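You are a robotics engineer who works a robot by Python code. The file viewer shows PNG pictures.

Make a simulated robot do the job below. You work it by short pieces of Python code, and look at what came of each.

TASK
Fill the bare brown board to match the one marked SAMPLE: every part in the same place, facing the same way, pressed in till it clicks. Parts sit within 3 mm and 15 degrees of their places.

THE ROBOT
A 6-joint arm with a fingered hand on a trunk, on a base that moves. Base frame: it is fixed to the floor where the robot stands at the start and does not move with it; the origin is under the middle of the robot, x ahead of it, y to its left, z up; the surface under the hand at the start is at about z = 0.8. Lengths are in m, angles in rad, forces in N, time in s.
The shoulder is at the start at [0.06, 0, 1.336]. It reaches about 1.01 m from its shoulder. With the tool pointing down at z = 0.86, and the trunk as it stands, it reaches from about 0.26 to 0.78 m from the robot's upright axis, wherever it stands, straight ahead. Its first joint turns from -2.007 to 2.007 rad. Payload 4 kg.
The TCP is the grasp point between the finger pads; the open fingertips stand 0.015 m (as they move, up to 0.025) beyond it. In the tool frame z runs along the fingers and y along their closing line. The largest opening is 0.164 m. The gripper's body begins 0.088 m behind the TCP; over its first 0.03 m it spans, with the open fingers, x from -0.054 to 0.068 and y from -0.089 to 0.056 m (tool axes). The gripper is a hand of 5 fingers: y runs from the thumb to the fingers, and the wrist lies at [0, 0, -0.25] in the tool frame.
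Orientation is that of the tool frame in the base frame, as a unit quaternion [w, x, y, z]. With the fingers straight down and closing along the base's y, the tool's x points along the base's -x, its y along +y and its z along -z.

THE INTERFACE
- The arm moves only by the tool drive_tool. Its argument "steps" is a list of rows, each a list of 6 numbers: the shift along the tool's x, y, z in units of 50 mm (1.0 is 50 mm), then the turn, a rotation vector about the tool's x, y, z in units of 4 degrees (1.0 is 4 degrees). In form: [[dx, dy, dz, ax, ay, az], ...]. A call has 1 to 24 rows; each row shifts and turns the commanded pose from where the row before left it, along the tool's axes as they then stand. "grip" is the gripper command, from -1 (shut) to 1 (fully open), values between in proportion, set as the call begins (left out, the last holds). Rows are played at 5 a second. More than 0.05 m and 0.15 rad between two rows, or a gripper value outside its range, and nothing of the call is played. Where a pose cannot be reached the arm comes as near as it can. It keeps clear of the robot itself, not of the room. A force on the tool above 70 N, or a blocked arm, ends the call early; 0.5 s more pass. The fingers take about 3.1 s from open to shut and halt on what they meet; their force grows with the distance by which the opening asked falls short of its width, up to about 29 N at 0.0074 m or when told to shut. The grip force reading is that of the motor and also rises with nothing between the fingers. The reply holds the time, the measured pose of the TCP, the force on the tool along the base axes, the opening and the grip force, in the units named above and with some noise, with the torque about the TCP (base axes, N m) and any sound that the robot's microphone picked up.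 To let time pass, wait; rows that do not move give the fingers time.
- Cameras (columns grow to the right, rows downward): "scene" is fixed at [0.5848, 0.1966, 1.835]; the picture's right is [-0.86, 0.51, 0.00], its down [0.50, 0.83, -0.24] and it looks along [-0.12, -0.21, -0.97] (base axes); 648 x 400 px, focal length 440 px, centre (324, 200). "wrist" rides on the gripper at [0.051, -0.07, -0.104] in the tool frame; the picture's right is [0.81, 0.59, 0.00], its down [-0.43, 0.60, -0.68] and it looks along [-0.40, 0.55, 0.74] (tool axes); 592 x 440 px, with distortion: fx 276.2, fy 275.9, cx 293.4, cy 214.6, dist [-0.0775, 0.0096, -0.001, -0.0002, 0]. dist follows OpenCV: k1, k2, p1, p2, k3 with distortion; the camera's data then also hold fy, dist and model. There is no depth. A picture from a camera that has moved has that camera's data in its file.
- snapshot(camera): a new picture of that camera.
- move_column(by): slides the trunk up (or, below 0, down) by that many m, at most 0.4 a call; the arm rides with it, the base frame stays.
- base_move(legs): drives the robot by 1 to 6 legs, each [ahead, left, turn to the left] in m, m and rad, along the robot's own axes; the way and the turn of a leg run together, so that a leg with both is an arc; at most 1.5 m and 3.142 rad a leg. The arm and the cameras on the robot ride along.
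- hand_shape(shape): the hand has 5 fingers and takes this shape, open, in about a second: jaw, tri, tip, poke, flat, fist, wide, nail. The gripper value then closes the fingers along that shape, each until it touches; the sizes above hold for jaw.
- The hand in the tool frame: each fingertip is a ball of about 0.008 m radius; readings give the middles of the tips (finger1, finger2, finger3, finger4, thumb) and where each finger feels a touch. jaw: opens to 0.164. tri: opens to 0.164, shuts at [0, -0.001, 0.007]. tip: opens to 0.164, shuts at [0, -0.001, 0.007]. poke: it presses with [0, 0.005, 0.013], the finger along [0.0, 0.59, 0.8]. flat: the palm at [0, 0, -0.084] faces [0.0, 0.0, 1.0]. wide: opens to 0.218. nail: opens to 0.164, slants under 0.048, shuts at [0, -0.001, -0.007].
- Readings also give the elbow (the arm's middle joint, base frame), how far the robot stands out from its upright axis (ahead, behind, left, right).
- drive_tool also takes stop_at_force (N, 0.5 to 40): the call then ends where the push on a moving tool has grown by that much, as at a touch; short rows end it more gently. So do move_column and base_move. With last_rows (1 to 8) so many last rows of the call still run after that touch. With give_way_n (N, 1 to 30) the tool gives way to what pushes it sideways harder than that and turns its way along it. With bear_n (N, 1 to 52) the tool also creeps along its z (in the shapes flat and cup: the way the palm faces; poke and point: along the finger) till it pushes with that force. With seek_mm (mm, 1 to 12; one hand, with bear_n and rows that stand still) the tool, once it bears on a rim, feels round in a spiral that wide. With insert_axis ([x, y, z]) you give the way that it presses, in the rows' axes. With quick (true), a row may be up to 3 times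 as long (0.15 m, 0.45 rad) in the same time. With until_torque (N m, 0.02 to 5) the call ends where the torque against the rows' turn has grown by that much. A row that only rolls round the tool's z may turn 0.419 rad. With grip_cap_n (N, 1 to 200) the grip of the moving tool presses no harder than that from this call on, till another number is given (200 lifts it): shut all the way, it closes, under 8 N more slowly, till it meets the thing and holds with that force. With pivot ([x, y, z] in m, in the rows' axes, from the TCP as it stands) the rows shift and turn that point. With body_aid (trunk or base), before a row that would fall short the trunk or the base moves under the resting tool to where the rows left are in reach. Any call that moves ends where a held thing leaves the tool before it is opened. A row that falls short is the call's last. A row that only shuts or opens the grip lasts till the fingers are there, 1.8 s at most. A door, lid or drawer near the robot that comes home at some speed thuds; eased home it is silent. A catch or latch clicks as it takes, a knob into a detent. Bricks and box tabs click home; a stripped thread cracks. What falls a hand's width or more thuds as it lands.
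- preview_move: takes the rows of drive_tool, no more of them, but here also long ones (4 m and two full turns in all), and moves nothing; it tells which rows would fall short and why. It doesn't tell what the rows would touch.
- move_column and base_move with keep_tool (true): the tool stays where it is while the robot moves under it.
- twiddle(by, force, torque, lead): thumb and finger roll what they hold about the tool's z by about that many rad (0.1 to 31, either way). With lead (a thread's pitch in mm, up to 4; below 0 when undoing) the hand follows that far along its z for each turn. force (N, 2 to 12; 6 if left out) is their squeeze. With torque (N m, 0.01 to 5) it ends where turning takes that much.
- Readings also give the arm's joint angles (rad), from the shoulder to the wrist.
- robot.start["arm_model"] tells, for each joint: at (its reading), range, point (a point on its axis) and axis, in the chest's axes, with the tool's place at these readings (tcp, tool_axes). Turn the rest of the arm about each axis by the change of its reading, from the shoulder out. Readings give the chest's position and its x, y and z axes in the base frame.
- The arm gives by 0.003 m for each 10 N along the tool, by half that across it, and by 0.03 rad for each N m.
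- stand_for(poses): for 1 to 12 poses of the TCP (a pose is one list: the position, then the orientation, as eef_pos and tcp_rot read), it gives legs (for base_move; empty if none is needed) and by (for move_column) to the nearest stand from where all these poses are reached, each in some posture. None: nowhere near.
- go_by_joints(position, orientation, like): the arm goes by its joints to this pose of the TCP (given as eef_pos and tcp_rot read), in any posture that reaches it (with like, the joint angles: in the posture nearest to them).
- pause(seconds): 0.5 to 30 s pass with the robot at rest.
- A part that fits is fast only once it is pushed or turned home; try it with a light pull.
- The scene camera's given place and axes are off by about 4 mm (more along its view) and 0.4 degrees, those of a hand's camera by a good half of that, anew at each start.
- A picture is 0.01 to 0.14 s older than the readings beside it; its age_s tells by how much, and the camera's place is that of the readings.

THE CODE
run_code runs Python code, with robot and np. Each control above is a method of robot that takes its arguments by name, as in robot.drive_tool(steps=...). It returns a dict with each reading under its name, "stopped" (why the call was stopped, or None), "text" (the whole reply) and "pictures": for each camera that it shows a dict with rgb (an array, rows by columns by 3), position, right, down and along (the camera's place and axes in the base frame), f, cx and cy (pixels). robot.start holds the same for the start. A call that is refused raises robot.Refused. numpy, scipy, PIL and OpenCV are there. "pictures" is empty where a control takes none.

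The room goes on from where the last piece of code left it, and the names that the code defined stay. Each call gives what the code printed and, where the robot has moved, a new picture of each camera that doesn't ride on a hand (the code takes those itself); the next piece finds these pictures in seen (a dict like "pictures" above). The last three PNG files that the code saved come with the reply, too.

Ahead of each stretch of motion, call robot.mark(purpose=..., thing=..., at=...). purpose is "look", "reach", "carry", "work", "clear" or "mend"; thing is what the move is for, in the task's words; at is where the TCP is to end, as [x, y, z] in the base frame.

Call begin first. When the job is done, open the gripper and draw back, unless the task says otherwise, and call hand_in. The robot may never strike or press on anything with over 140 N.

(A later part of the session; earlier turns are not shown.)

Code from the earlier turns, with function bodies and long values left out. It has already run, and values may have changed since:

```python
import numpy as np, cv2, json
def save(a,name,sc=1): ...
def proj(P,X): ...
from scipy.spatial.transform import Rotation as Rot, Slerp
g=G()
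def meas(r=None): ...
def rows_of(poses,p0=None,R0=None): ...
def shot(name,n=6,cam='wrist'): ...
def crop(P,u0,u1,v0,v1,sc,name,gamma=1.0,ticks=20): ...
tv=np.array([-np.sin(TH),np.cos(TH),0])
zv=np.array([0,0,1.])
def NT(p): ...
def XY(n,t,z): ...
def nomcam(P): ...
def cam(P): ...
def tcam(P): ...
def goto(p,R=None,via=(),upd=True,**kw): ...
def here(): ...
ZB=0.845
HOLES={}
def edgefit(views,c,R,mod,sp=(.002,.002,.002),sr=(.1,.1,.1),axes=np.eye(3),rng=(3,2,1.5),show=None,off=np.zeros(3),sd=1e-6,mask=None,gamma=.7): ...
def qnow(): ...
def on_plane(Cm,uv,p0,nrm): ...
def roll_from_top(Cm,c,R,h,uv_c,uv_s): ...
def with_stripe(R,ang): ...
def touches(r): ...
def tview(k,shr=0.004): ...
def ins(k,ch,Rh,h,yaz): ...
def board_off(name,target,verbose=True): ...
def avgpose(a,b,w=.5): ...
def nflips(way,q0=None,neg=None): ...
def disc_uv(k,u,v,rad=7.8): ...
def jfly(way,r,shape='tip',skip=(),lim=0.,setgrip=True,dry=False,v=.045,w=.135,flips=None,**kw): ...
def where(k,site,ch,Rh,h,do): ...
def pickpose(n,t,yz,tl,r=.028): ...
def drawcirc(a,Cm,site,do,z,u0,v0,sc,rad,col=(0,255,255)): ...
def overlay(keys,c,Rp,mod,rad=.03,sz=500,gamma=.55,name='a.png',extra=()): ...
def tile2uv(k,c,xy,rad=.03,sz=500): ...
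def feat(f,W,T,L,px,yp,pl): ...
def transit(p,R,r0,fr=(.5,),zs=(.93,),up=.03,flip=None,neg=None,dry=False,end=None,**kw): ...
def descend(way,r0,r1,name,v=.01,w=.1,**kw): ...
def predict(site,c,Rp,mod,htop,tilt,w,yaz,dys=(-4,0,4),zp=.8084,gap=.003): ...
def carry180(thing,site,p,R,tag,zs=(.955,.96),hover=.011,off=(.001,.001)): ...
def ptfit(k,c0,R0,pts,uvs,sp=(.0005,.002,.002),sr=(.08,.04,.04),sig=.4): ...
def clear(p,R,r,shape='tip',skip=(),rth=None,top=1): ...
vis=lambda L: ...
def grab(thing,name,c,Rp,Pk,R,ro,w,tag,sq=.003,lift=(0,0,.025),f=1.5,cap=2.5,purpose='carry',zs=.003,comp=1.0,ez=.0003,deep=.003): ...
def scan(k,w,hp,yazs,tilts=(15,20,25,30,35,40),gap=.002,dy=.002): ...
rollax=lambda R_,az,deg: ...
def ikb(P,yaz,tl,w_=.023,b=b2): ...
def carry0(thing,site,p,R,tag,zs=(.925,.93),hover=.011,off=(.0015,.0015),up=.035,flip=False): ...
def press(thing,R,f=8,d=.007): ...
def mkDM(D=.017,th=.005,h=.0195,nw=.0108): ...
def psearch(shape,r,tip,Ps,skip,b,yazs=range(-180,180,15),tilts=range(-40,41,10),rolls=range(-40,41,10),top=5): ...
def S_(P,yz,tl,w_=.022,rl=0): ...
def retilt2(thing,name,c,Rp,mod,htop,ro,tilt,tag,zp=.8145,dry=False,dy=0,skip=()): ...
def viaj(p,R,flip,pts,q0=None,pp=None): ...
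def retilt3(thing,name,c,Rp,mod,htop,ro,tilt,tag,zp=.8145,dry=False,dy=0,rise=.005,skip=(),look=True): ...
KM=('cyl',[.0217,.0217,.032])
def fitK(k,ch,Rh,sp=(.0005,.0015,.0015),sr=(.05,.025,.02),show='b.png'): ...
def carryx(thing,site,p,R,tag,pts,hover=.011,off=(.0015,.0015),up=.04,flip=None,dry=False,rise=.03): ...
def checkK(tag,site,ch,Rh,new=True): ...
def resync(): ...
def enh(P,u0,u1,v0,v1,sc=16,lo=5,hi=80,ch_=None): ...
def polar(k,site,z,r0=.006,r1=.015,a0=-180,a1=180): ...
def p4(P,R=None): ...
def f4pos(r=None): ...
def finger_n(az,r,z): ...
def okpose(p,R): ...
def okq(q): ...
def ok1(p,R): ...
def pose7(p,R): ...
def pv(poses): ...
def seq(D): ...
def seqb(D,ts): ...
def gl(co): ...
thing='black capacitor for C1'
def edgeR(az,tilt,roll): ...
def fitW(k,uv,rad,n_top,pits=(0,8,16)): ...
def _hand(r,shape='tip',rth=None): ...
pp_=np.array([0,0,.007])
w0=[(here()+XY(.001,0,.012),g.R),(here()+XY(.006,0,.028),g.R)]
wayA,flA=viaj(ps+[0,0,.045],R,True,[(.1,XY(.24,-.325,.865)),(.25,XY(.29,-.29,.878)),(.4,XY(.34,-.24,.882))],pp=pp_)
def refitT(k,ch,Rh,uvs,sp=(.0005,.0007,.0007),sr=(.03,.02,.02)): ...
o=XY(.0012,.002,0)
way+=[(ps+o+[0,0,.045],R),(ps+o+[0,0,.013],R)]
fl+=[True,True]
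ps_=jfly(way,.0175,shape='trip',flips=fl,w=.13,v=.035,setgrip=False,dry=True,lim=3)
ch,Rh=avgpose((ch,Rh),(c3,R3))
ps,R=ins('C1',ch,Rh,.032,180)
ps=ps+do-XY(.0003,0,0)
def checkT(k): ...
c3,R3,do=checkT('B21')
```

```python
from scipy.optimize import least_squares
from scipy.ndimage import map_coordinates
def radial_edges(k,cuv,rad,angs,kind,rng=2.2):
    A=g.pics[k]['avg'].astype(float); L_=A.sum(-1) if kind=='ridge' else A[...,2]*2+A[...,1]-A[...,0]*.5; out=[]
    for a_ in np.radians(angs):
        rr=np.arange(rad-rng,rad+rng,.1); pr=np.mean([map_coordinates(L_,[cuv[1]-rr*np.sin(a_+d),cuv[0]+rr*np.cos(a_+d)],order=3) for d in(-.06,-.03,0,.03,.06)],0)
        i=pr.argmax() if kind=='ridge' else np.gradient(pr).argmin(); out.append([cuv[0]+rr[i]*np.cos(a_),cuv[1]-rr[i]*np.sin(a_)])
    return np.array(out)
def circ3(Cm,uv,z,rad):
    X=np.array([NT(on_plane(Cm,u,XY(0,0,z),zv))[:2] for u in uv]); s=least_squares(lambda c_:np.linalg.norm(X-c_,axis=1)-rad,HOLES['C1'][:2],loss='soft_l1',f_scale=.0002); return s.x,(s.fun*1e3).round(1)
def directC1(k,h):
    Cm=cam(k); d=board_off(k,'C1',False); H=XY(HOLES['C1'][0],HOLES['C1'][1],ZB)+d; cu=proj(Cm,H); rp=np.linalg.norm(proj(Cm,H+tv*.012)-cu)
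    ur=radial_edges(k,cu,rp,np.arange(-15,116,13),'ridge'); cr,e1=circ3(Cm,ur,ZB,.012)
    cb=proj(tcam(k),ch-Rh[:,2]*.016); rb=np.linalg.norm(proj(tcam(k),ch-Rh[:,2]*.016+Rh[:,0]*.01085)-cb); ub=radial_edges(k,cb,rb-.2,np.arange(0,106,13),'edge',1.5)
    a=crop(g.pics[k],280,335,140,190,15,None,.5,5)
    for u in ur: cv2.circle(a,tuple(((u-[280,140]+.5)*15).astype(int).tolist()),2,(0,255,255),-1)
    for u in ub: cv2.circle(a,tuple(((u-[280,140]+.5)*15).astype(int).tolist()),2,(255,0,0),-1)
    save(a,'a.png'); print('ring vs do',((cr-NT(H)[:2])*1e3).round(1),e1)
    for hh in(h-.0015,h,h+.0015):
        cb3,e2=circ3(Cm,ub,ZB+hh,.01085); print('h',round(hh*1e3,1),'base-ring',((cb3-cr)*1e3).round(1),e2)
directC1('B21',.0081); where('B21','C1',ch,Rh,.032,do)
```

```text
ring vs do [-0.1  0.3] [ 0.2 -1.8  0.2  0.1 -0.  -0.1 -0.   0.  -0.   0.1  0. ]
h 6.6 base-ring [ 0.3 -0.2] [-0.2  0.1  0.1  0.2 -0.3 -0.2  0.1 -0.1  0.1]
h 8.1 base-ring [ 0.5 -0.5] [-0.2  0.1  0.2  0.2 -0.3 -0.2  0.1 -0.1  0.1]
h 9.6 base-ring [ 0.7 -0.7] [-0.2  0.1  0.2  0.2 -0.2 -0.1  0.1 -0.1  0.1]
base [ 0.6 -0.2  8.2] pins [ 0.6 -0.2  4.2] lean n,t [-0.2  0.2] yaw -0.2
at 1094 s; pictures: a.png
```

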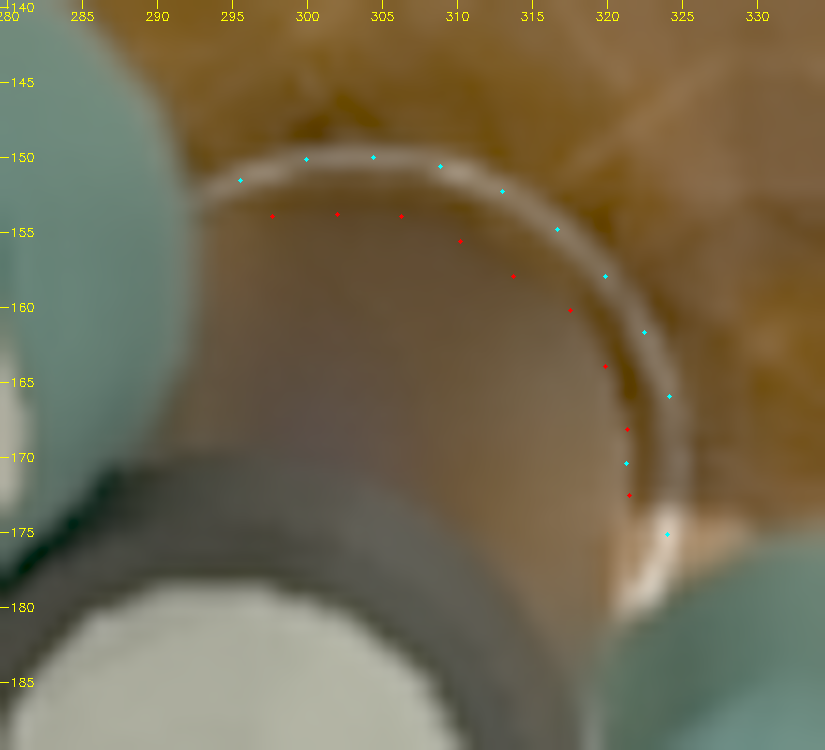

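```python
robot.mark(purpose='work',thing=thing,at=list(ps)); tg=here()+XY(-.0003,.0003,0)
r=goto(tg-[0,0,.010],R,via=[(tg-[0,0,.001],R)],v=.0012,stop_at_force=2.5,upd=False); g.R=R; print('vs seat',(NT(meas()[0]-ps)*1e3).round(1))
P=shot('B22',8); do=board_off('B22','C1'); where('B22','C1',ch,Rh,.032,do)
a=crop(P,265,340,135,220,10,None,.6,5); drawcirc(a,cam('B22'),'C1',do,0,265,135,10,.0121); save(a,'a.png')
```

```text
t 1095.9 ntz [0.4016 0.1215 0.8768] err [-1.   0.  -2.8] deg [-0.1 -0.4 -0.3] F [0.2, 0.0, -0.1] w 0.0192 gf 3.1 stop stopped in row 7: the force on the tool changed by as much a
    touch: [-, [0.0068, 0.0097, 0.0083], [-0.0057, 0.0078, 0.0078], -, [0.0012, -0.0115, 0.0043]]
vs seat [-0.6  0.8  5.3]
board offset mm [-0.1  2.7] [('L6', 1, [-0.1, 2.7])]
base [ 2.  -0.2  5.4] pins [ 2.  -0.2  1.4] lean n,t [-0.2  0.2] yaw -0.1
at 1096 s; pictures: scene, a.png
```

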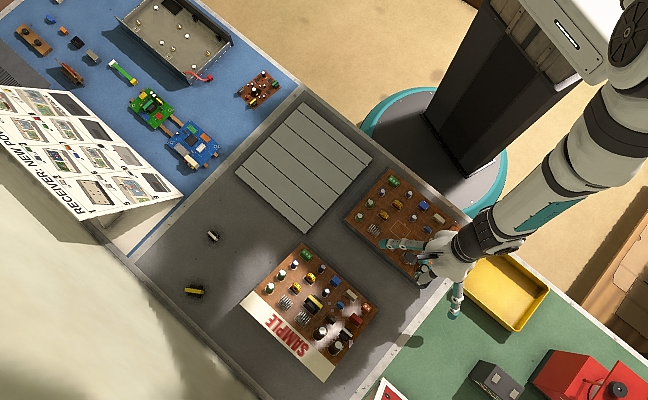

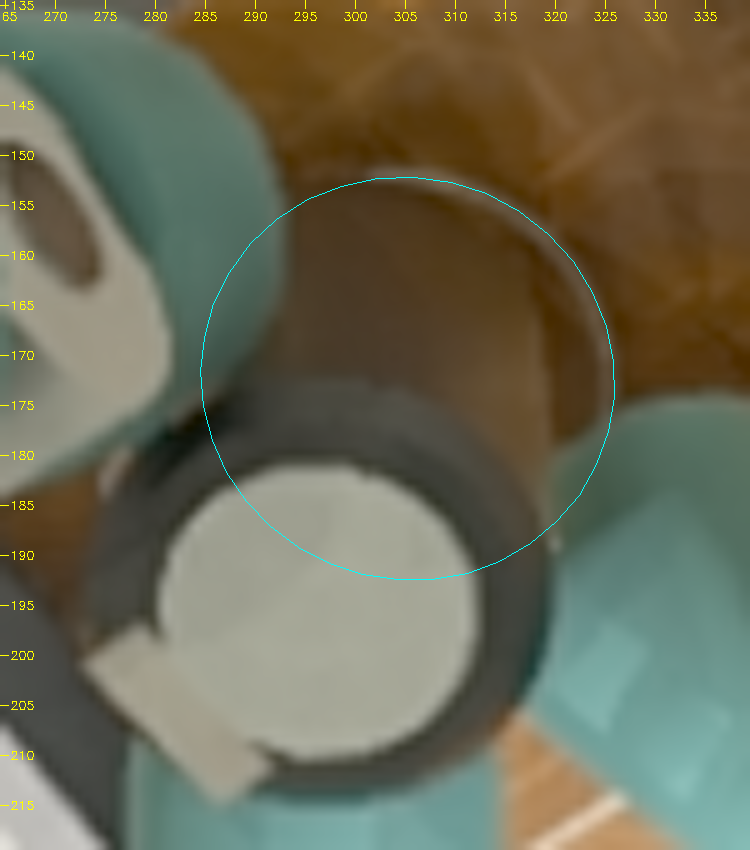

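```python
robot.mark(purpose='mend',thing=thing,at=list(here()+[0,0,.004]))
r=goto(here()+[0,0,.004],R,v=.0015,hold=1)
P=shot('B23',12); do=board_off('B23','C1')
a=crop(P,265,340,135,220,11,None,.5,5); save(a,'a.png')
A=enh(P,280,335,140,195,16,2,90); save(A,'b.png')
```

```text
t 1097.2 ntz [0.4026 0.1212 0.8799] err [ 1.1  0.1 -0.9] deg [-0.1 -0.4 -0.2] F [0.6, 0.1, -0.6] w 0.0177 gf 3.3 stop 
    touch: [-, [0.0057, 0.0099, 0.0079], [-0.0063, 0.0086, 0.0083], -, [0.0002, -0.0109, 0.0047]]
board offset mm [2.65 1.95] [('L6', 1, [2.6, 1.9]), ('T8', 1, [2.8, 2.1])]
at 1097 s; pictures: scene, a.png, b.png
```

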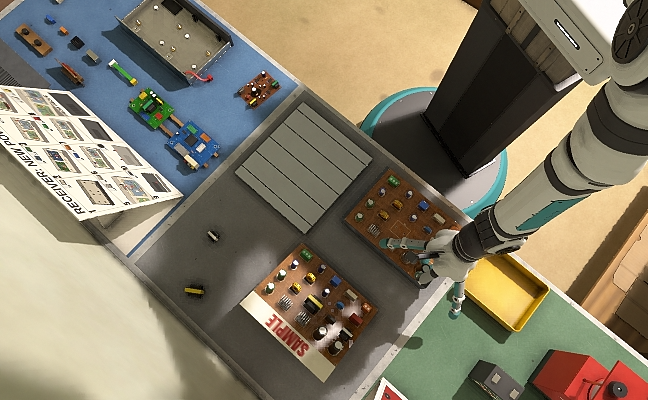

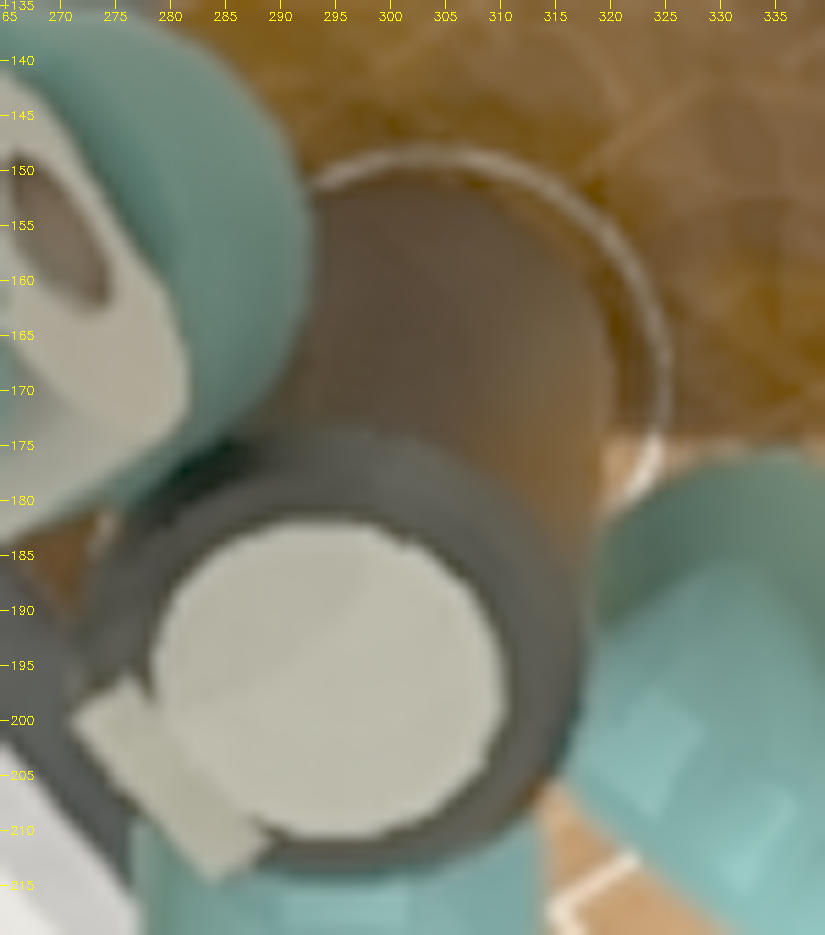

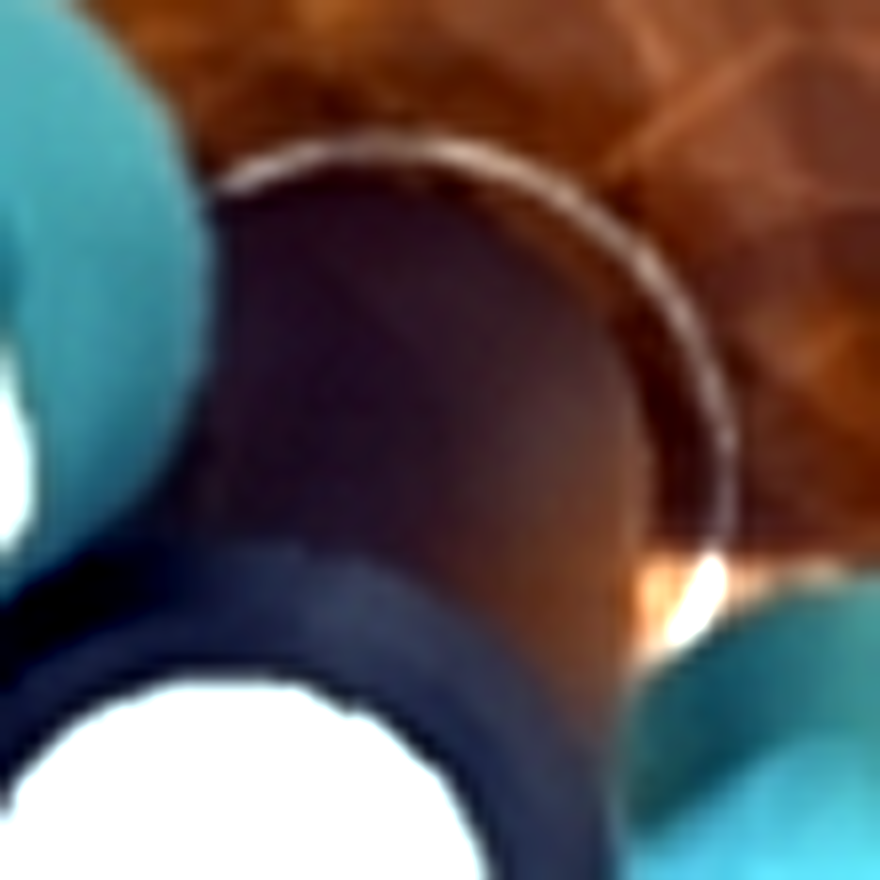

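```python
import inspect
print(ch,Rh,ps,do,NT(g.p))
```

```text
[0.0019 0.0014 0.0108] [[-0.994   0.0792  0.0756]
 [ 0.0502  0.9431 -0.3286]
 [-0.0973 -0.3229 -0.9414]] [0.346  0.2379 0.8715] [0.0019 0.0027 0.    ] [0.4016 0.1215 0.8808]
at 1097 s; pictures: none, as the robot has not moved
```

```python
P=shot('B24',12)
a=crop(P,255,345,130,225,10,'a.png',.55,10)
crop(P,150,450,60,330,3,'b.png',.7,20);
print(KM if not hasattr(KM,'shape') else KM.shape)
```

```text
('cyl', [0.0217, 0.0217, 0.032])
at 1097 s; pictures: a.png, b.png
```

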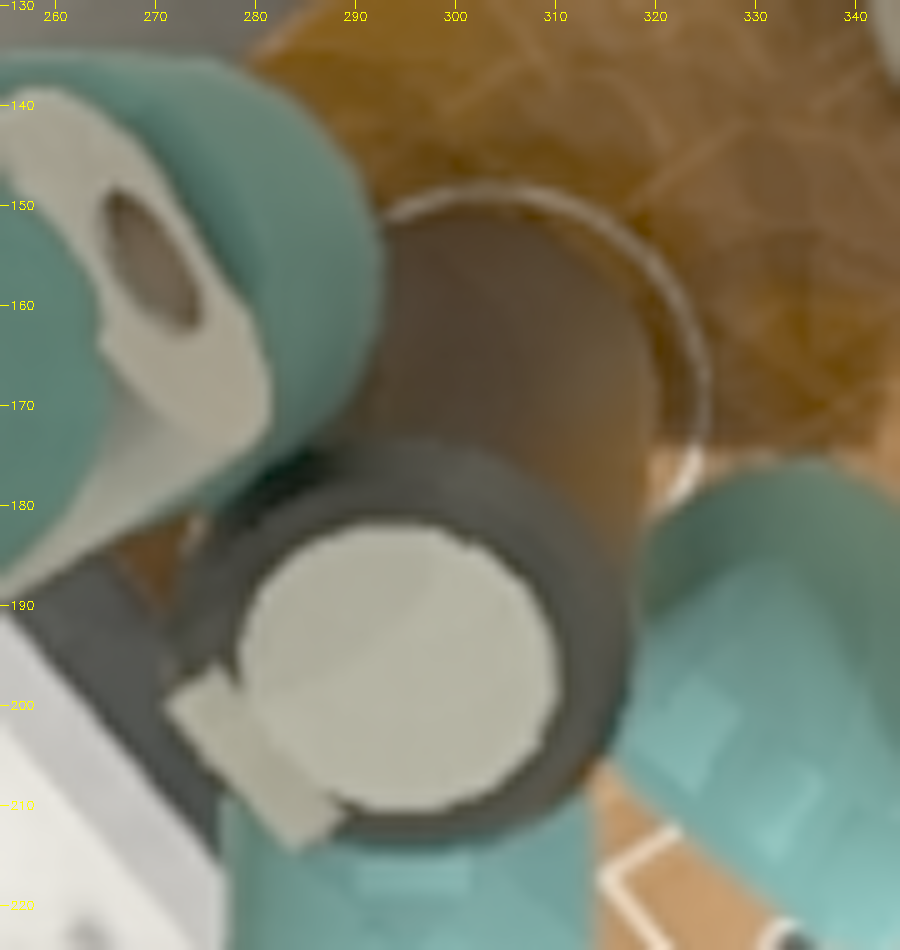

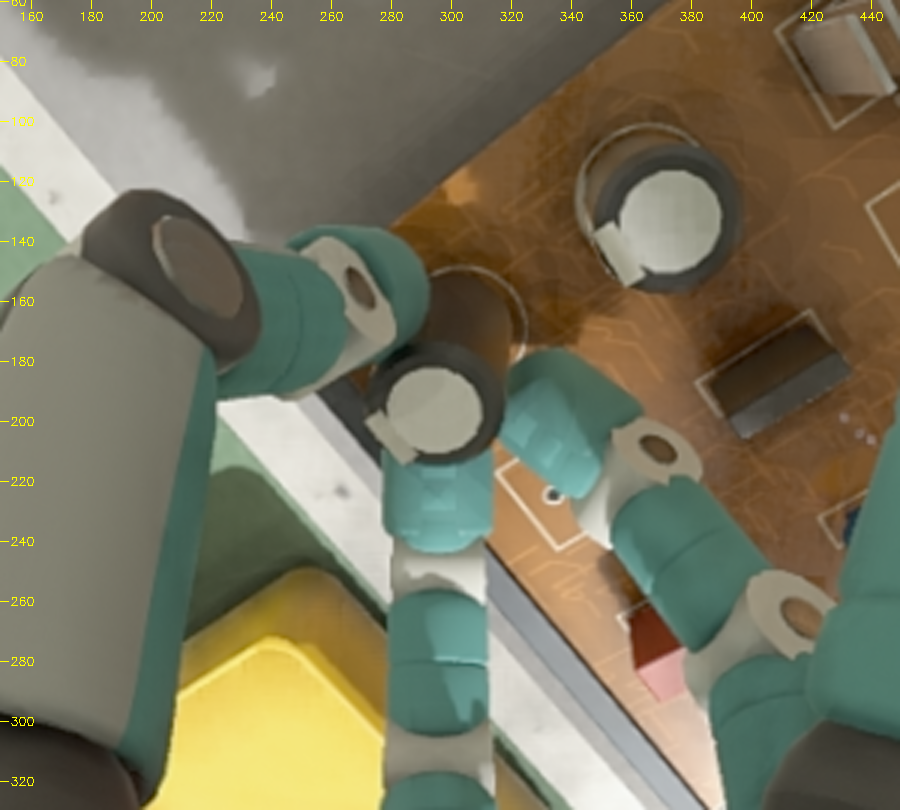

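```python
k='B24'; Cm=cam(k); Tc=tcam(k); print(np.array(g.last['fingertips']).round(4), touches(g.last), g.last['wrist_force'])
do2=board_off(k,'C2'); do1=board_off(k,'C1')
def discpts(k,u,v,rad,skip=(100,170)):
    uv,rad=disc_uv(k,u,v,rad); A=g.pics[k]['avg'].astype(float).sum(-1); out=[]
    for a_ in np.arange(0,360,10):
        if skip[0]<=a_<=skip[1]: continue
        rr=np.arange(rad-3,rad+3,.05); t_=np.radians(a_)
        pr=np.mean([map_coordinates(A,[uv[1]+rr*np.sin(t_+d),uv[0]+rr*np.cos(t_+d)],order=3) for d in(-.04,0,.04)],0)
        i=np.gradient(pr).argmin(); out.append([uv[0]+rr[i]*np.cos(t_),uv[1]+rr[i]*np.sin(t_)])
    return np.array(out)
d2=discpts(k,373,133,16.5,(105,175)); d1=discpts(k,294.5,196.3,15.4,(105,185))
X=np.array([NT(on_plane(Cm,u,XY(0,0,ZB+.032),zv))[:2] for u in d2]); s=least_squares(lambda c_:np.linalg.norm(X-c_[:2],axis=1)-c_[2],[*HOLES['C2'][:2],.007]); print('C2 disc',s.x.round(5),'vs hole',((s.x[:2]-HOLES['C2'][:2]-NT(do2)[:2])*1e3).round(2),(s.fun*1e3).round(2))
RD=s.x[2]
a=crop(g.pics[k],280,335,140,190,15,None,.5,5)
A=g.pics[k]['avg'].astype(float)
b=enh(dict(rgb=A),280,335,140,190,15,2,70)
save(np.hstack([a,b]),'a.png')
```

```text
[[ 0.1012 -0.033  -0.0026]
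 [ 0.0094  0.0147  0.0066]
 [-0.0099  0.0138  0.0074]
 [-0.1015 -0.0326 -0.0013]
 [ 0.0001 -0.0173  0.0077]] touch: [-, [0.0057, 0.0099, 0.0079], [-0.0063, 0.0086, 0.0083], -, [0.0002, -0.0109, 0.0047]] [0.6, 0.1, -0.6]
board offset mm [2.71 2.01] [('T8', 1, [2.8, 2.1]), ('L6', 1, [2.6, 1.9])]
board offset mm [2.65 1.95] [('L6', 1, [2.6, 1.9]), ('T8', 1, [2.8, 2.1])]
C2 disc [0.4038 0.0765 0.0073] vs hole [-0.44  0.31] [-0.12  0.03 -0.03  0.01  0.1   0.    0.1   0.01 -0.01 -0.02 -0.02 -0.14  0.02 -0.09  0.08  0.08  0.02 -0.02 -0.05  0.14 -0.01  0.05  0.01 -0.06  0.01 -0.09
  0.03 -0.03 -0.03]
at 1097 s; pictures: a.png
```

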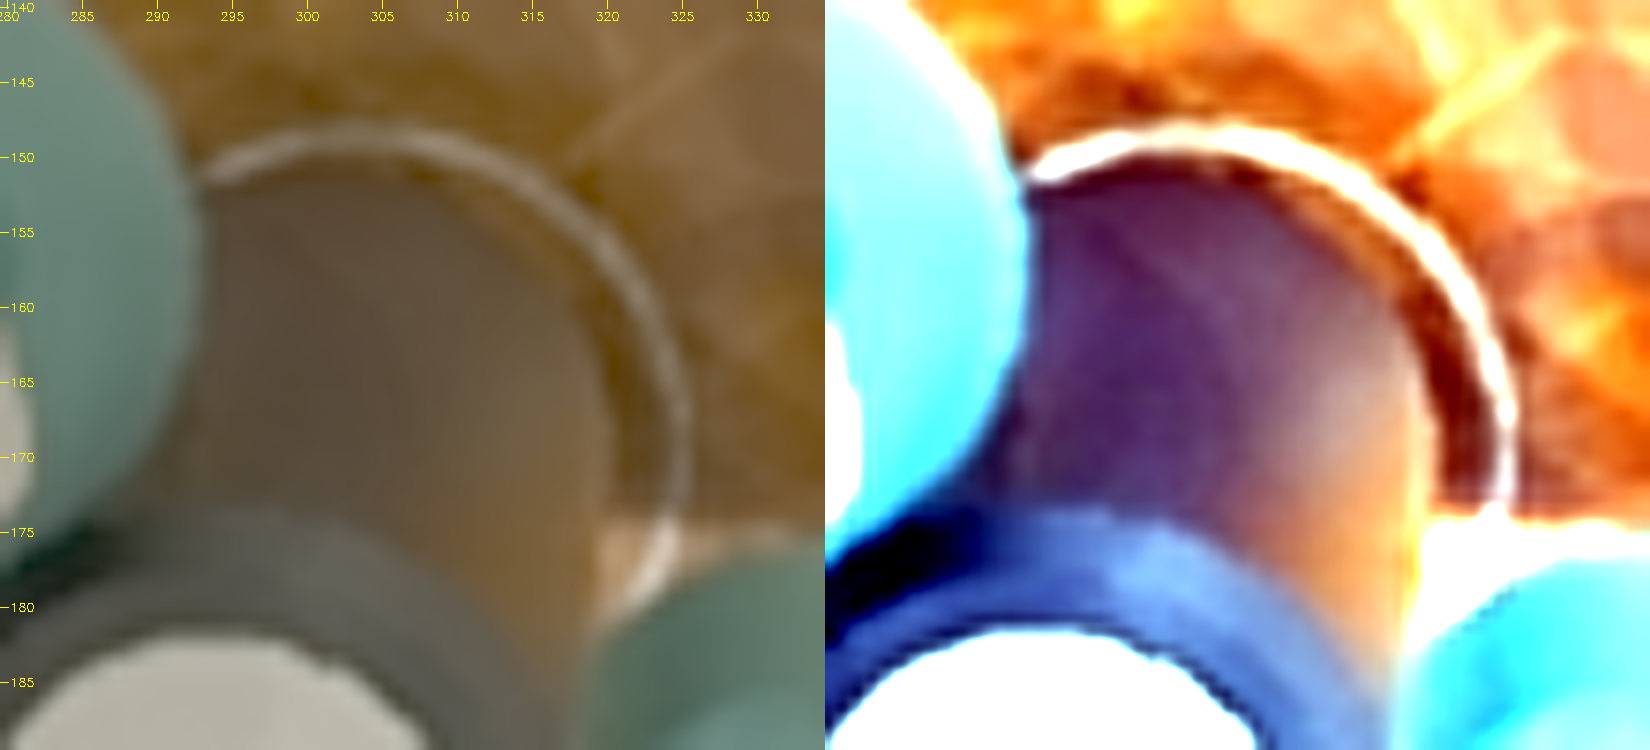

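```python
def fitcap(k,d1,cb=(300.5,170.2),rb=19.6,angs=np.arange(-5,111,8),c0=None,ax0=None,usef=1.,show='a.png'):
    Tc=tcam(k); ub=radial_edges(k,np.array(cb),rb,angs,'edge',1.8); ft=np.array(g.pics[k]['r']['fingertips'])[[1,2,4]]
    def unp(x):
        ax=np.array([x[3],x[4],-1.]); ax/=np.linalg.norm(ax); return x[:3],ax
    def res(x):
        c,ax=unp(x); top=c+ax*.016; bot=c-ax*.016
        r1=[(np.linalg.norm(on_plane(Tc,u,top,ax)-top)-RD)/.00012 for u in d1]
        r2=[(np.linalg.norm(on_plane(Tc,u,bot,ax)-bot)-.01085)/.00025 for u in ub]
        dd=np.linalg.norm(np.cross(ft-c,ax),axis=1); r3=(dd-dd.mean())/.0004*usef
        return np.r_[r1,r2,r3]
    a0=Rh[:,2] if ax0 is None else ax0; s=least_squares(res,np.r_[ch if c0 is None else c0,a0[:2]/-a0[2]],loss='soft_l1',x_scale=[1e-3]*3+[.02]*2); c,ax=unp(s.x)
    sdv=np.sqrt(np.diag(np.linalg.inv(s.jac.T@s.jac)))
    print('c',(c*1e3).round(2),'ax',ax.round(3),'sd',(sdv[:3]*1e3).round(2),np.degrees(sdv[3:]).round(1),'tipdist',(np.linalg.norm(np.cross(ft-c,ax),axis=1)*1e3).round(1),'along',((ft-c)@ax*1e3).round(1)); print(s.fun[len(d1):].round(1))
    a=crop(g.pics[k],265,335,140,222,12,None,.55,10); e1=np.cross(ax,[0,1,0]); e1/=np.linalg.norm(e1); e2=np.cross(ax,e1); th=np.radians(np.arange(0,361,6))
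    for hh,rr in((.016,RD),(.016,.01085),(-.016,.01085)):
        X=c+ax*hh+rr*(np.cos(th)[:,None]*e1+np.sin(th)[:,None]*e2)
        for u in proj(Tc,X): cv2.circle(a,tuple(((u-[265,140]+.5)*12).astype(int).tolist()),1,(255,255,0),-1)
    for u in np.r_[ub,d1]: cv2.circle(a,tuple(((u-[265,140]+.5)*12).astype(int).tolist()),2,(255,0,0),-1)
    if show: save(a,show)
    return c,ax
cA,axA=fitcap('B24',d1,usef=0,show=None); cB,axB=fitcap('B24',d1,usef=1)
def frame_from(ax,Rh):
    x=Rh[:,0]-ax*(Rh[:,0]@ax); x/=np.linalg.norm(x); return np.array([x,np.cross(ax,x),ax]).T
for c_,a_ in((cA,axA),(cB,axB)): where('B24','C1',c_,frame_from(a_,Rh),.032,do1)
```

```text
c [1.46 0.88 9.79] ax [ 0.023 -0.219 -0.975] sd [0.16 0.29 0.38] [0.2 0.4] tipdist [16.3 17.3 17.3] along [ 0.3 -0.8  6. ]
[ 0.2  0.8  0.1  0.4  0.9  1.7 -2.  -2.4 -1.6  0.1 -1.9 -0.8  5.1  4.9  4.3 -0.   0.   0. ]
c [1.47 0.83 9.74] ax [ 0.024 -0.218 -0.976] sd [0.15 0.27 0.34] [0.2 0.4] tipdist [16.3 17.4 17.3] along [ 0.2 -0.8  5.9]
[ 0.4  0.9  0.2  0.5  0.9  1.8 -2.  -2.4 -1.6  0.  -2.  -0.9  5.   4.8  4.1 -1.8  1.   0.8]
base [ 2.2 -0.1  9.7] pins [ 2.7 -0.4  5.7] lean n,t [-6.5  3.6] yaw -0.5
base [ 2.3 -0.1  9.7] pins [ 2.8 -0.4  5.8] lean n,t [-6.6  3.6] yaw -0.5
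at 1097 s; pictures: a.png
```

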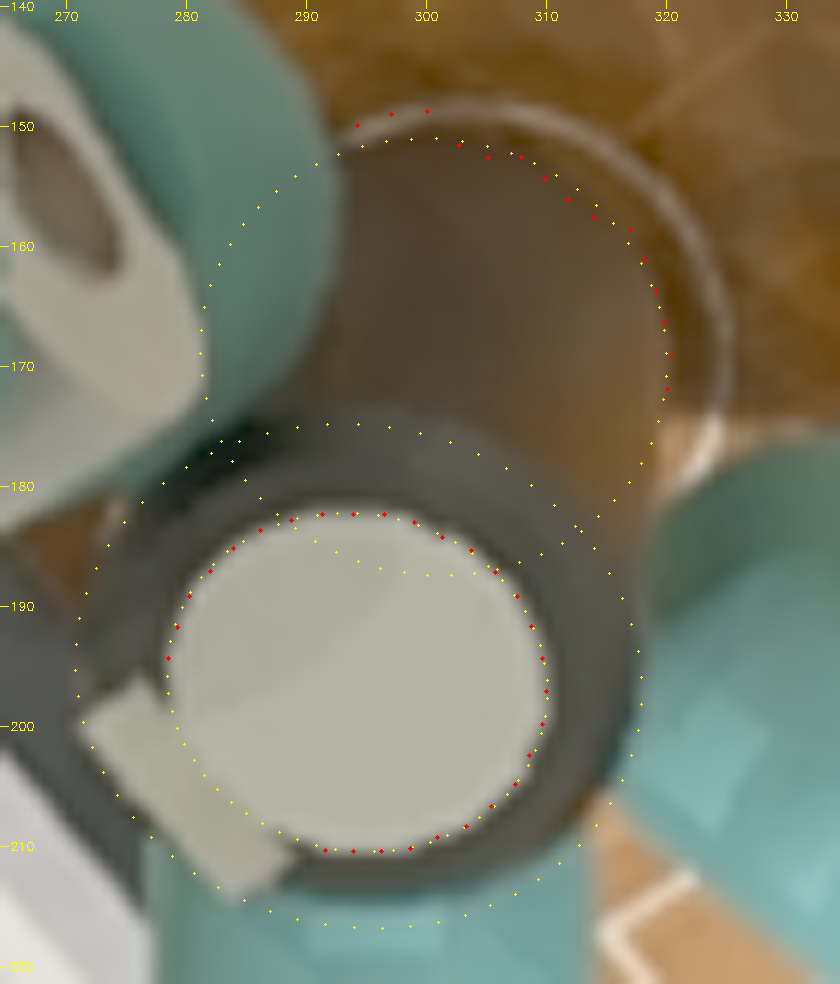

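```python
keys=list(g.pics.keys()); print(keys[-45:])
H2=XY(HOLES['C2'][0],HOLES['C2'][1],ZB+.016)
for k_ in keys[-45:]:
    if 'dist' not in g.pics[k_]: continue
    C_=cam(k_); d=H2-C_['position']; uv=proj(C_,H2); print(k_,round(np.linalg.norm(d),3),round(np.degrees(np.arccos(-d[2]/np.linalg.norm(d)))),uv.round(),end=' | ')
```

```text
['k2s', 'S921', 'R0', 'S929', 'S936', 'R2', 'R5', 'R13a', 'R13b', 'R14', 'D1', 'D2', 'D3', 'D4', 'D5', 'D6', 'V20', 'V21', 'V22', 'V23', 'V24', 'V25', 'V26', 'V27', 'V28', 'V29', 'V30', 'V31', 'V32', 'S1028', 'V33', 'V34', 'V35', 'V36', 'V37', 'V38', 'V39', 'V40', 'B11a', 'B11b', 'B12', 'B14a', 'B14b', 'S1081', 'B17']
k2s 0.195 10 [349. 218.] | R0 0.529 65 [ 91. 585.] | R2 0.482 75 [-723. 1855.] | R5 0.426 84 [807. 388.] | R13a 0.492 102 [ 3141. -1214.] | R13b 0.49 100 [ 3357. -1471.] | R14 0.49 100 [ 3339. -1464.] | D1 0.177 40 [352. 252.] | D2 0.168 42 [348. 260.] | D3 0.172 41 [351. 257.] | D4 0.168 43 [350. 263.] | D5 0.167 43 [348. 265.] | D6 0.2 37 [357. 238.] | V20 0.555 80 [351. 411.] | V21 0.547 85 [355. 445.] | V22 0.547 85 [354. 452.] | V23 0.547 85 [354. 451.] | V24 0.495 82 [403. 423.] | V25 0.485 83 [483. 422.] | V26 0.485 83 [483. 423.] | V27 0.485 83 [481. 422.] | V28 0.484 83 [482. 423.] | V29 0.263 62 [221. 272.] | V30 0.254 66 [216. 292.] | V31 0.254 66 [216. 293.] | V32 0.283 58 [291. 270.] | V33 0.263 83 [458. 124.] | V34 0.259 87 [470. 140.] | V35 0.256 86 [469. 136.] | V36 0.253 86 [468. 132.] | V37 0.255 82 [459. 116.] | V38 0.177 29 [387. 329.] | V39 0.163 32 [382. 339.] | V40 0.2 26 [389. 308.] | B11a 0.362 75 [-12. 291.] | B11b 0.376 70 [ 31. 274.] | B12 0.42 77 [-35454.    494.] | B14a 0.492 99 [1070. -225.] | B14b 0.49 96 [1046. -260.] | B17 0.49 96 [1037. -257.] |
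at 1097 s; pictures: none, as the robot has not moved
```

```python
ims=[]
for k_ in('V39','D5','V30'):
    C_=cam(k_); d=board_off(k_,'C2'); H=XY(HOLES['C2'][0],HOLES['C2'][1],ZB)+d; u,v=proj(C_,H+[0,0,.016]).round().astype(int); hw=45 if k_!='V30' else 30; sc=600//(2*hw)
    a=crop(g.pics[k_],u-hw,u+hw,v-hw,v+hw,sc,None,.55,10); th=np.radians(np.arange(0,361,10))
    for hh,rr in((.032,RD),(.032,.01085),(0,.01085),(0,.012)):
        X=H+np.c_[rr*np.cos(th),rr*np.sin(th),hh+0*th]
        for q in proj(C_,X): cv2.circle(a,tuple(((q-[u-hw,v-hw]+.5)*sc).astype(int).tolist()),1,(255,255,0),-1)
    ims.append(cv2.resize(a,(600,600)))
save(np.hstack(ims),'a.png')
```

```text
board offset mm [1.62 2.39] [('L6', -1, [1.7, 2.7]), ('T8', -1, [1.5, 1.9])]
board offset mm [1.48 3.72] [('C1', -1, [1.4, 4.0]), ('C1', 1, [1.5, 3.9]), ('L6', -1, [1.6, 3.8]), ('T8', 1, [1.5, 3.5]), ('L6', 1, [1.6, 3.4]), ('T8', -1, [1.3, 3.2])]
board offset mm [1.9  2.44] [('T8', 1, [1.9, 2.4]), ('T8', -1, [1.9, 2.5])]
at 1097 s; pictures: a.png
```

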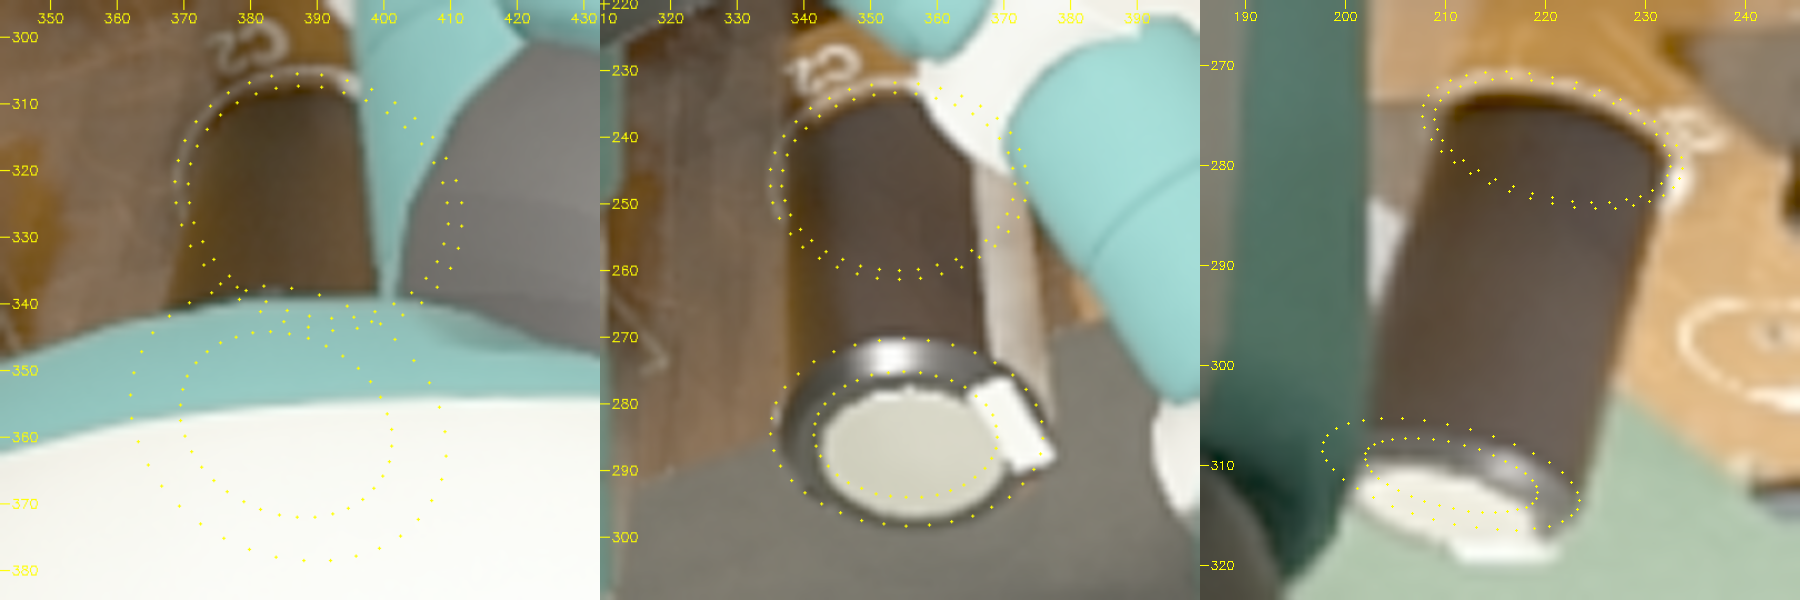

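```python
Cm=cam('B24')
X=np.array([NT(on_plane(Cm,u,XY(0,0,ZB+.034),zv))[:2] for u in d2]); s=least_squares(lambda c_:np.linalg.norm(X-c_[:2],axis=1)-c_[2],[*HOLES['C2'][:2],.007]); print('C2 disc',s.x.round(5),'vs hole',((s.x[:2]-HOLES['C2'][:2]-NT(do2)[:2])*1e3).round(2)); RD=s.x[2]
src=inspect.getsource(fitcap).replace('top=c+ax*.016','top=c+ax*.018').replace('((.016,RD)','((.018,RD)').replace('np.arange(-5,111,8)','np.arange(-5,88,7)')
exec(src)
cA,axA=fitcap('B24',d1,usef=0,show=None); cB,axB=fitcap('B24',d1,usef=1)
for c_,a_ in((cA,axA),(cB,axB)): where('B24','C1',c_,frame_from(a_,Rh),.032,do1)
```

```text
C2 disc [0.4042 0.0765 0.0072] vs hole [-0.06  0.36]
c [ 1.34  1.48 11.11] ax [ 0.042 -0.246 -0.968] sd [0.14 0.25 0.35] [0.2 0.3] tipdist [16.1 17.1 17.4] along [1.5 0.1 7.9]
[-0.4  0.1 -0.   0.1  0.6  0.9  4.3 -1.8 -2.2 -1.5  0.1  2.5 -0.5  0.  -0.   0.   0. ]
c [ 1.36  1.41 11.04] ax [ 0.042 -0.245 -0.969] sd [0.13 0.24 0.33] [0.2 0.3] tipdist [16.1 17.1 17.4] along [1.4 0.  7.8]
[-0.3  0.2  0.1  0.2  0.7  1.   4.3 -1.8 -2.2 -1.5  0.1  2.4 -0.6 -0.1 -2.   0.7  1.3]
base [1.7 0.2 8.1] pins [2.1 0.  4.2] lean n,t [-5.   2.4] yaw -0.3
base [1.8 0.2 8.2] pins [2.1 0.  4.3] lean n,t [-5.1  2.4] yaw -0.3
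at 1097 s; pictures: a.png
```

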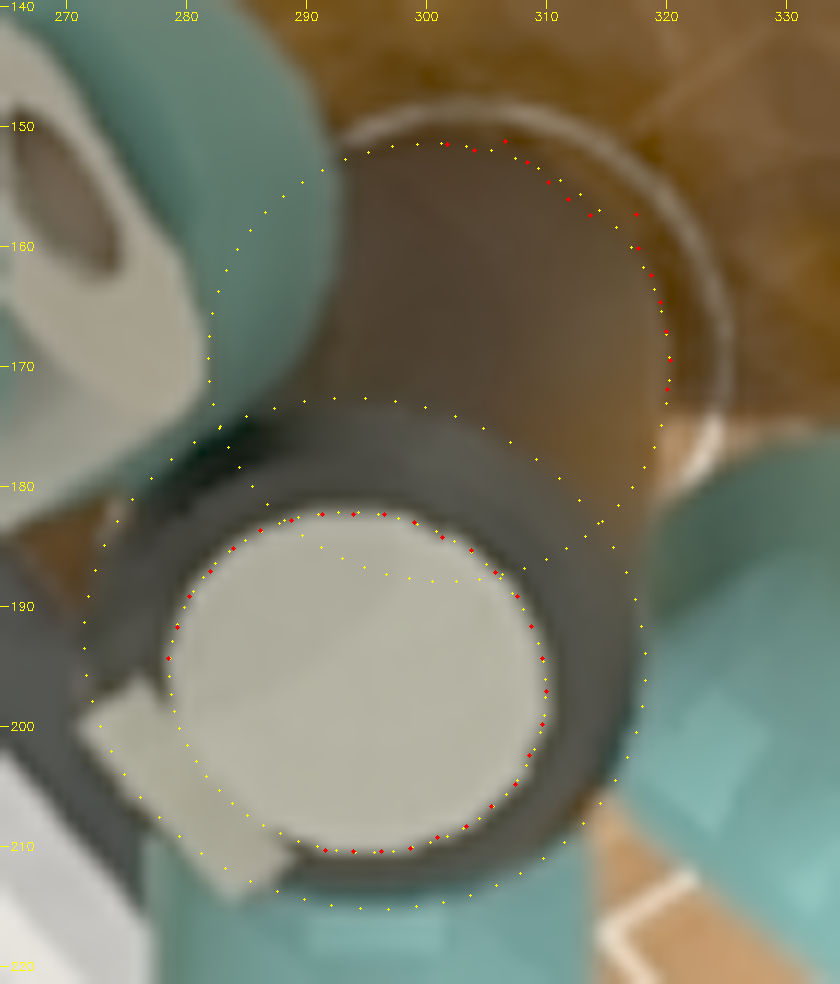

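```python
Tc=tcam('B24'); n_=nomcam(g.pics['B24'])
# tab corners
tab1=np.array([[271.0,199.6],[283.6,214.2],[288.6,210.5],[276.1,195.6]])
top=cB+axB*.018; W=np.array([on_plane(Tc,u,top,axB) for u in tab1]); dv=W.mean(0)-top; e=(W[1]-W[0]+W[2]-W[3])/2
R1=frame_from(axB,Rh); print('tab dir in part frame',np.degrees(np.arctan2(dv@R1[:,1],dv@R1[:,0])),np.linalg.norm(dv),'edge',np.degrees(np.arctan2(e@R1[:,1],e@R1[:,0])))
print('part x in world',NT(n_['Rt']@R1[:,0]))
crop(g.pics['B24'],340,400,100,165,13,'b.png',.8,5)
ch_n,Rh_n=cB,R1
psn,Rn=ins('C1',ch_n,Rh_n,.032,180); psn=psn+do1; print(NT(psn),NT(here()))
print(pv([(psn+[0,0,.0065],Rn),(psn,Rn)]))
print(clear(psn,Rn,.0175,'trip'), qnow())
```

```text
tab dir in part frame -4.259829006344443 0.008186407974616774 edge 88.48645450813834
part x in world [ 0.0054  0.9991 -0.042 ]
ins yaz 176.5 tilt 14.2 roll 2.4 pinch h 15.0
[0.4032 0.1199 0.872 ] [0.4026 0.1212 0.8799]
ok
(9.3, 'holder', 'f3') [-0.8273  1.2055  0.      1.7876 -1.9295  0.2632 -0.6494]
at 1097 s; pictures: scene, b.png
```

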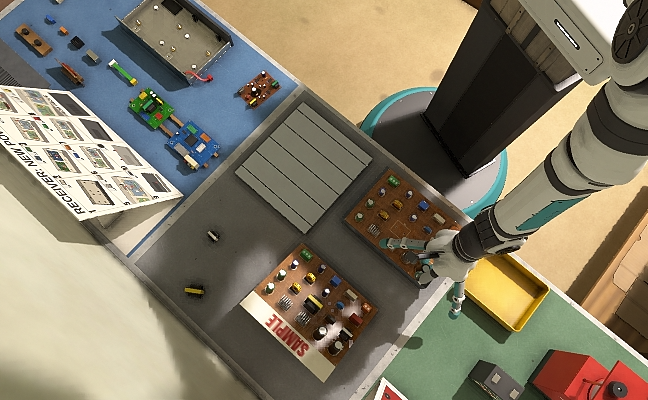

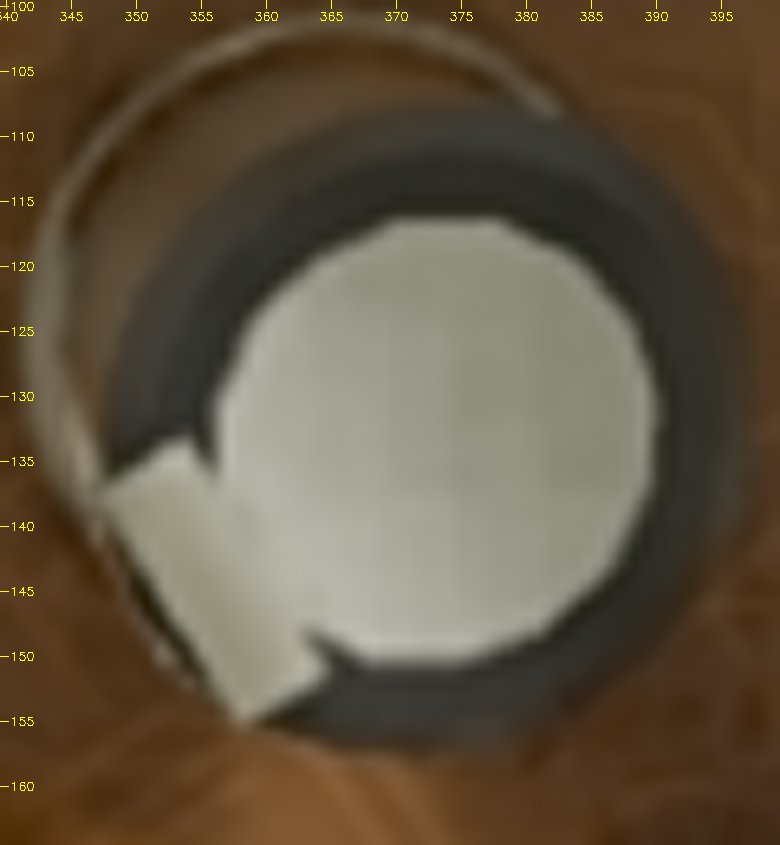

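```python
tab2=np.array([[347.3,137.3],[358.2,155.5],[365.2,151.2],[353.6,133.]])
W=np.array([NT(on_plane(Cm,u,XY(0,0,ZB+.034),zv))[:2] for u in tab2]); dv=W.mean(0)-s.x[:2]; e=(W[1]-W[0]+W[2]-W[3])/2
print('C2 tab dir',np.degrees(np.arctan2(dv[1],dv[0])),np.linalg.norm(dv),'edge',np.degrees(np.arctan2(e[1],e[0])))
ch=cB; Rh=R1@Rot.from_rotvec([0,0,np.radians(-2)]).as_matrix(); do=do1
ps,R=ins('C1',ch,Rh,.032,180); ps=ps+do
robot.mark(purpose='mend',thing=thing,at=list(ps))
r=goto(ps+[0,0,.0068],R,via=[(ps+[0,0,.0085],R)],v=.003,w=.04,stop_at_force=2.5,hold=1)
def chkcap(k):
    P=shot(k,10); d=board_off(k,'C1'); dd=discpts(k,294.5,196.3,15.4,(105,185)); c_,a_=fitcap(k,dd); where(k,'C1',c_,frame_from(a_,Rh),.032,d); return c_,a_,d
c3,a3,d3=chkcap('B25'); print(NT(meas()[0]-ps)*1e3)
```

```text
C2 tab dir 86.56117839518161 0.008220035380296259 edge 176.8030456429855
ins yaz 178.5 tilt 14.2 roll 2.4 pinch h 15.0
t 1098.6 ntz [0.4026 0.1197 0.8798] err [-0.5 -0.3  1. ] deg [ 0.2 -0.4 -0.1] F [0.2, 0.1, -0.5] w 0.0177 gf 3.2 stop 
    touch: [-, [0.006, 0.0097, 0.0079], [-0.0061, 0.0087, 0.0082], -, [0.0006, -0.0113, 0.0049]]
board offset mm [1.72 1.85] [('L6', 1, [1.7, 1.9]), ('T8', 1, [1.8, 1.7])]
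c [ 1.38  1.35 11.03] ax [ 0.04  -0.241 -0.97 ] sd [0.15 0.28 0.34] [0.3 0.4] tipdist [16.1 17.2 17.4] along [1.4 0.1 7.7]
[-4.4 -4.4  0.5  0.4  0.8  0.8  3.7  4.2 -2.3  5.1 -1.4 -1.1 -0.5 -0.9 -1.9  0.7  1.2]
base [ 0.6 -0.1  7.9] pins [ 0.6 -0.2  3.9] lean n,t [-0.6  0.2] yaw -0.0
[-0.6239 -0.1554  7.8137]
at 1099 s; pictures: scene, a.png
```

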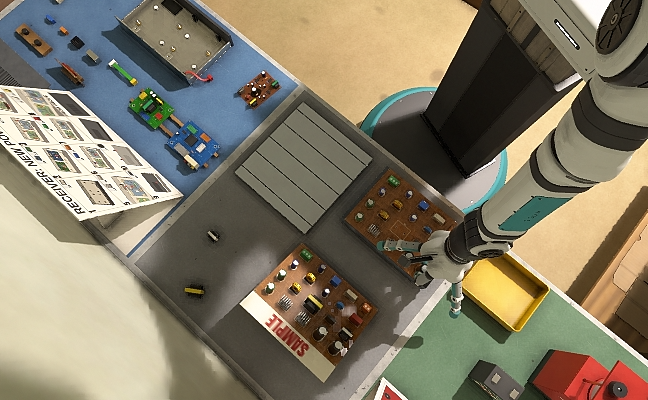

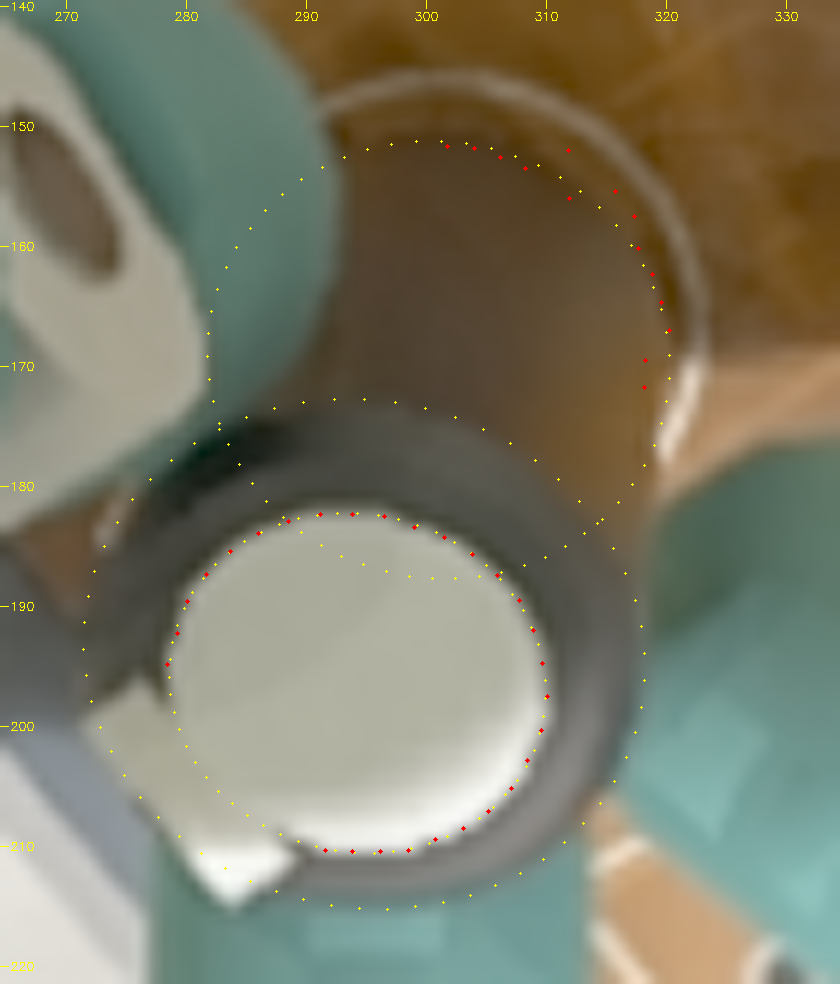

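```python
directC1('B25',.0075)
Cm=cam('B25'); dd2=discpts('B25',*proj(Cm,XY(HOLES['C2'][0],HOLES['C2'][1],ZB+.034)+d3),16.5,(105,175))
X=np.array([NT(on_plane(Cm,u,XY(0,0,ZB+.034),zv))[:2] for u in dd2]); s=least_squares(lambda c_:np.linalg.norm(X-c_[:2],axis=1)-c_[2],[*HOLES['C2'][:2],.007]); print('C2 disc',s.x.round(5),'vs hole',((s.x[:2]-HOLES['C2'][:2]-NT(d3)[:2])*1e3).round(2))
```

```text
ring vs do [0.2 0.2] [ 0.2  0.2 -0.  -0.  -0.1 -0.1 -0.1 -0.   0.1  0.1  0.1]
h 6.0 base-ring [-0.   0.4] [-1.2  0.4  0.4 -0.1 -0.2 -0.   0.1  0.1 -0.1]
h 7.5 base-ring [0.3 0.1] [-1.2  0.3  0.4 -0.1 -0.2 -0.   0.1  0.1 -0.1]
h 9.0 base-ring [ 0.6 -0.3] [-1.3  0.3  0.4 -0.1 -0.2 -0.   0.1  0.1 -0.1]
C2 disc [0.4033 0.0764 0.0072] vs hole [0.08 0.42]
at 1099 s; pictures: a.png
```

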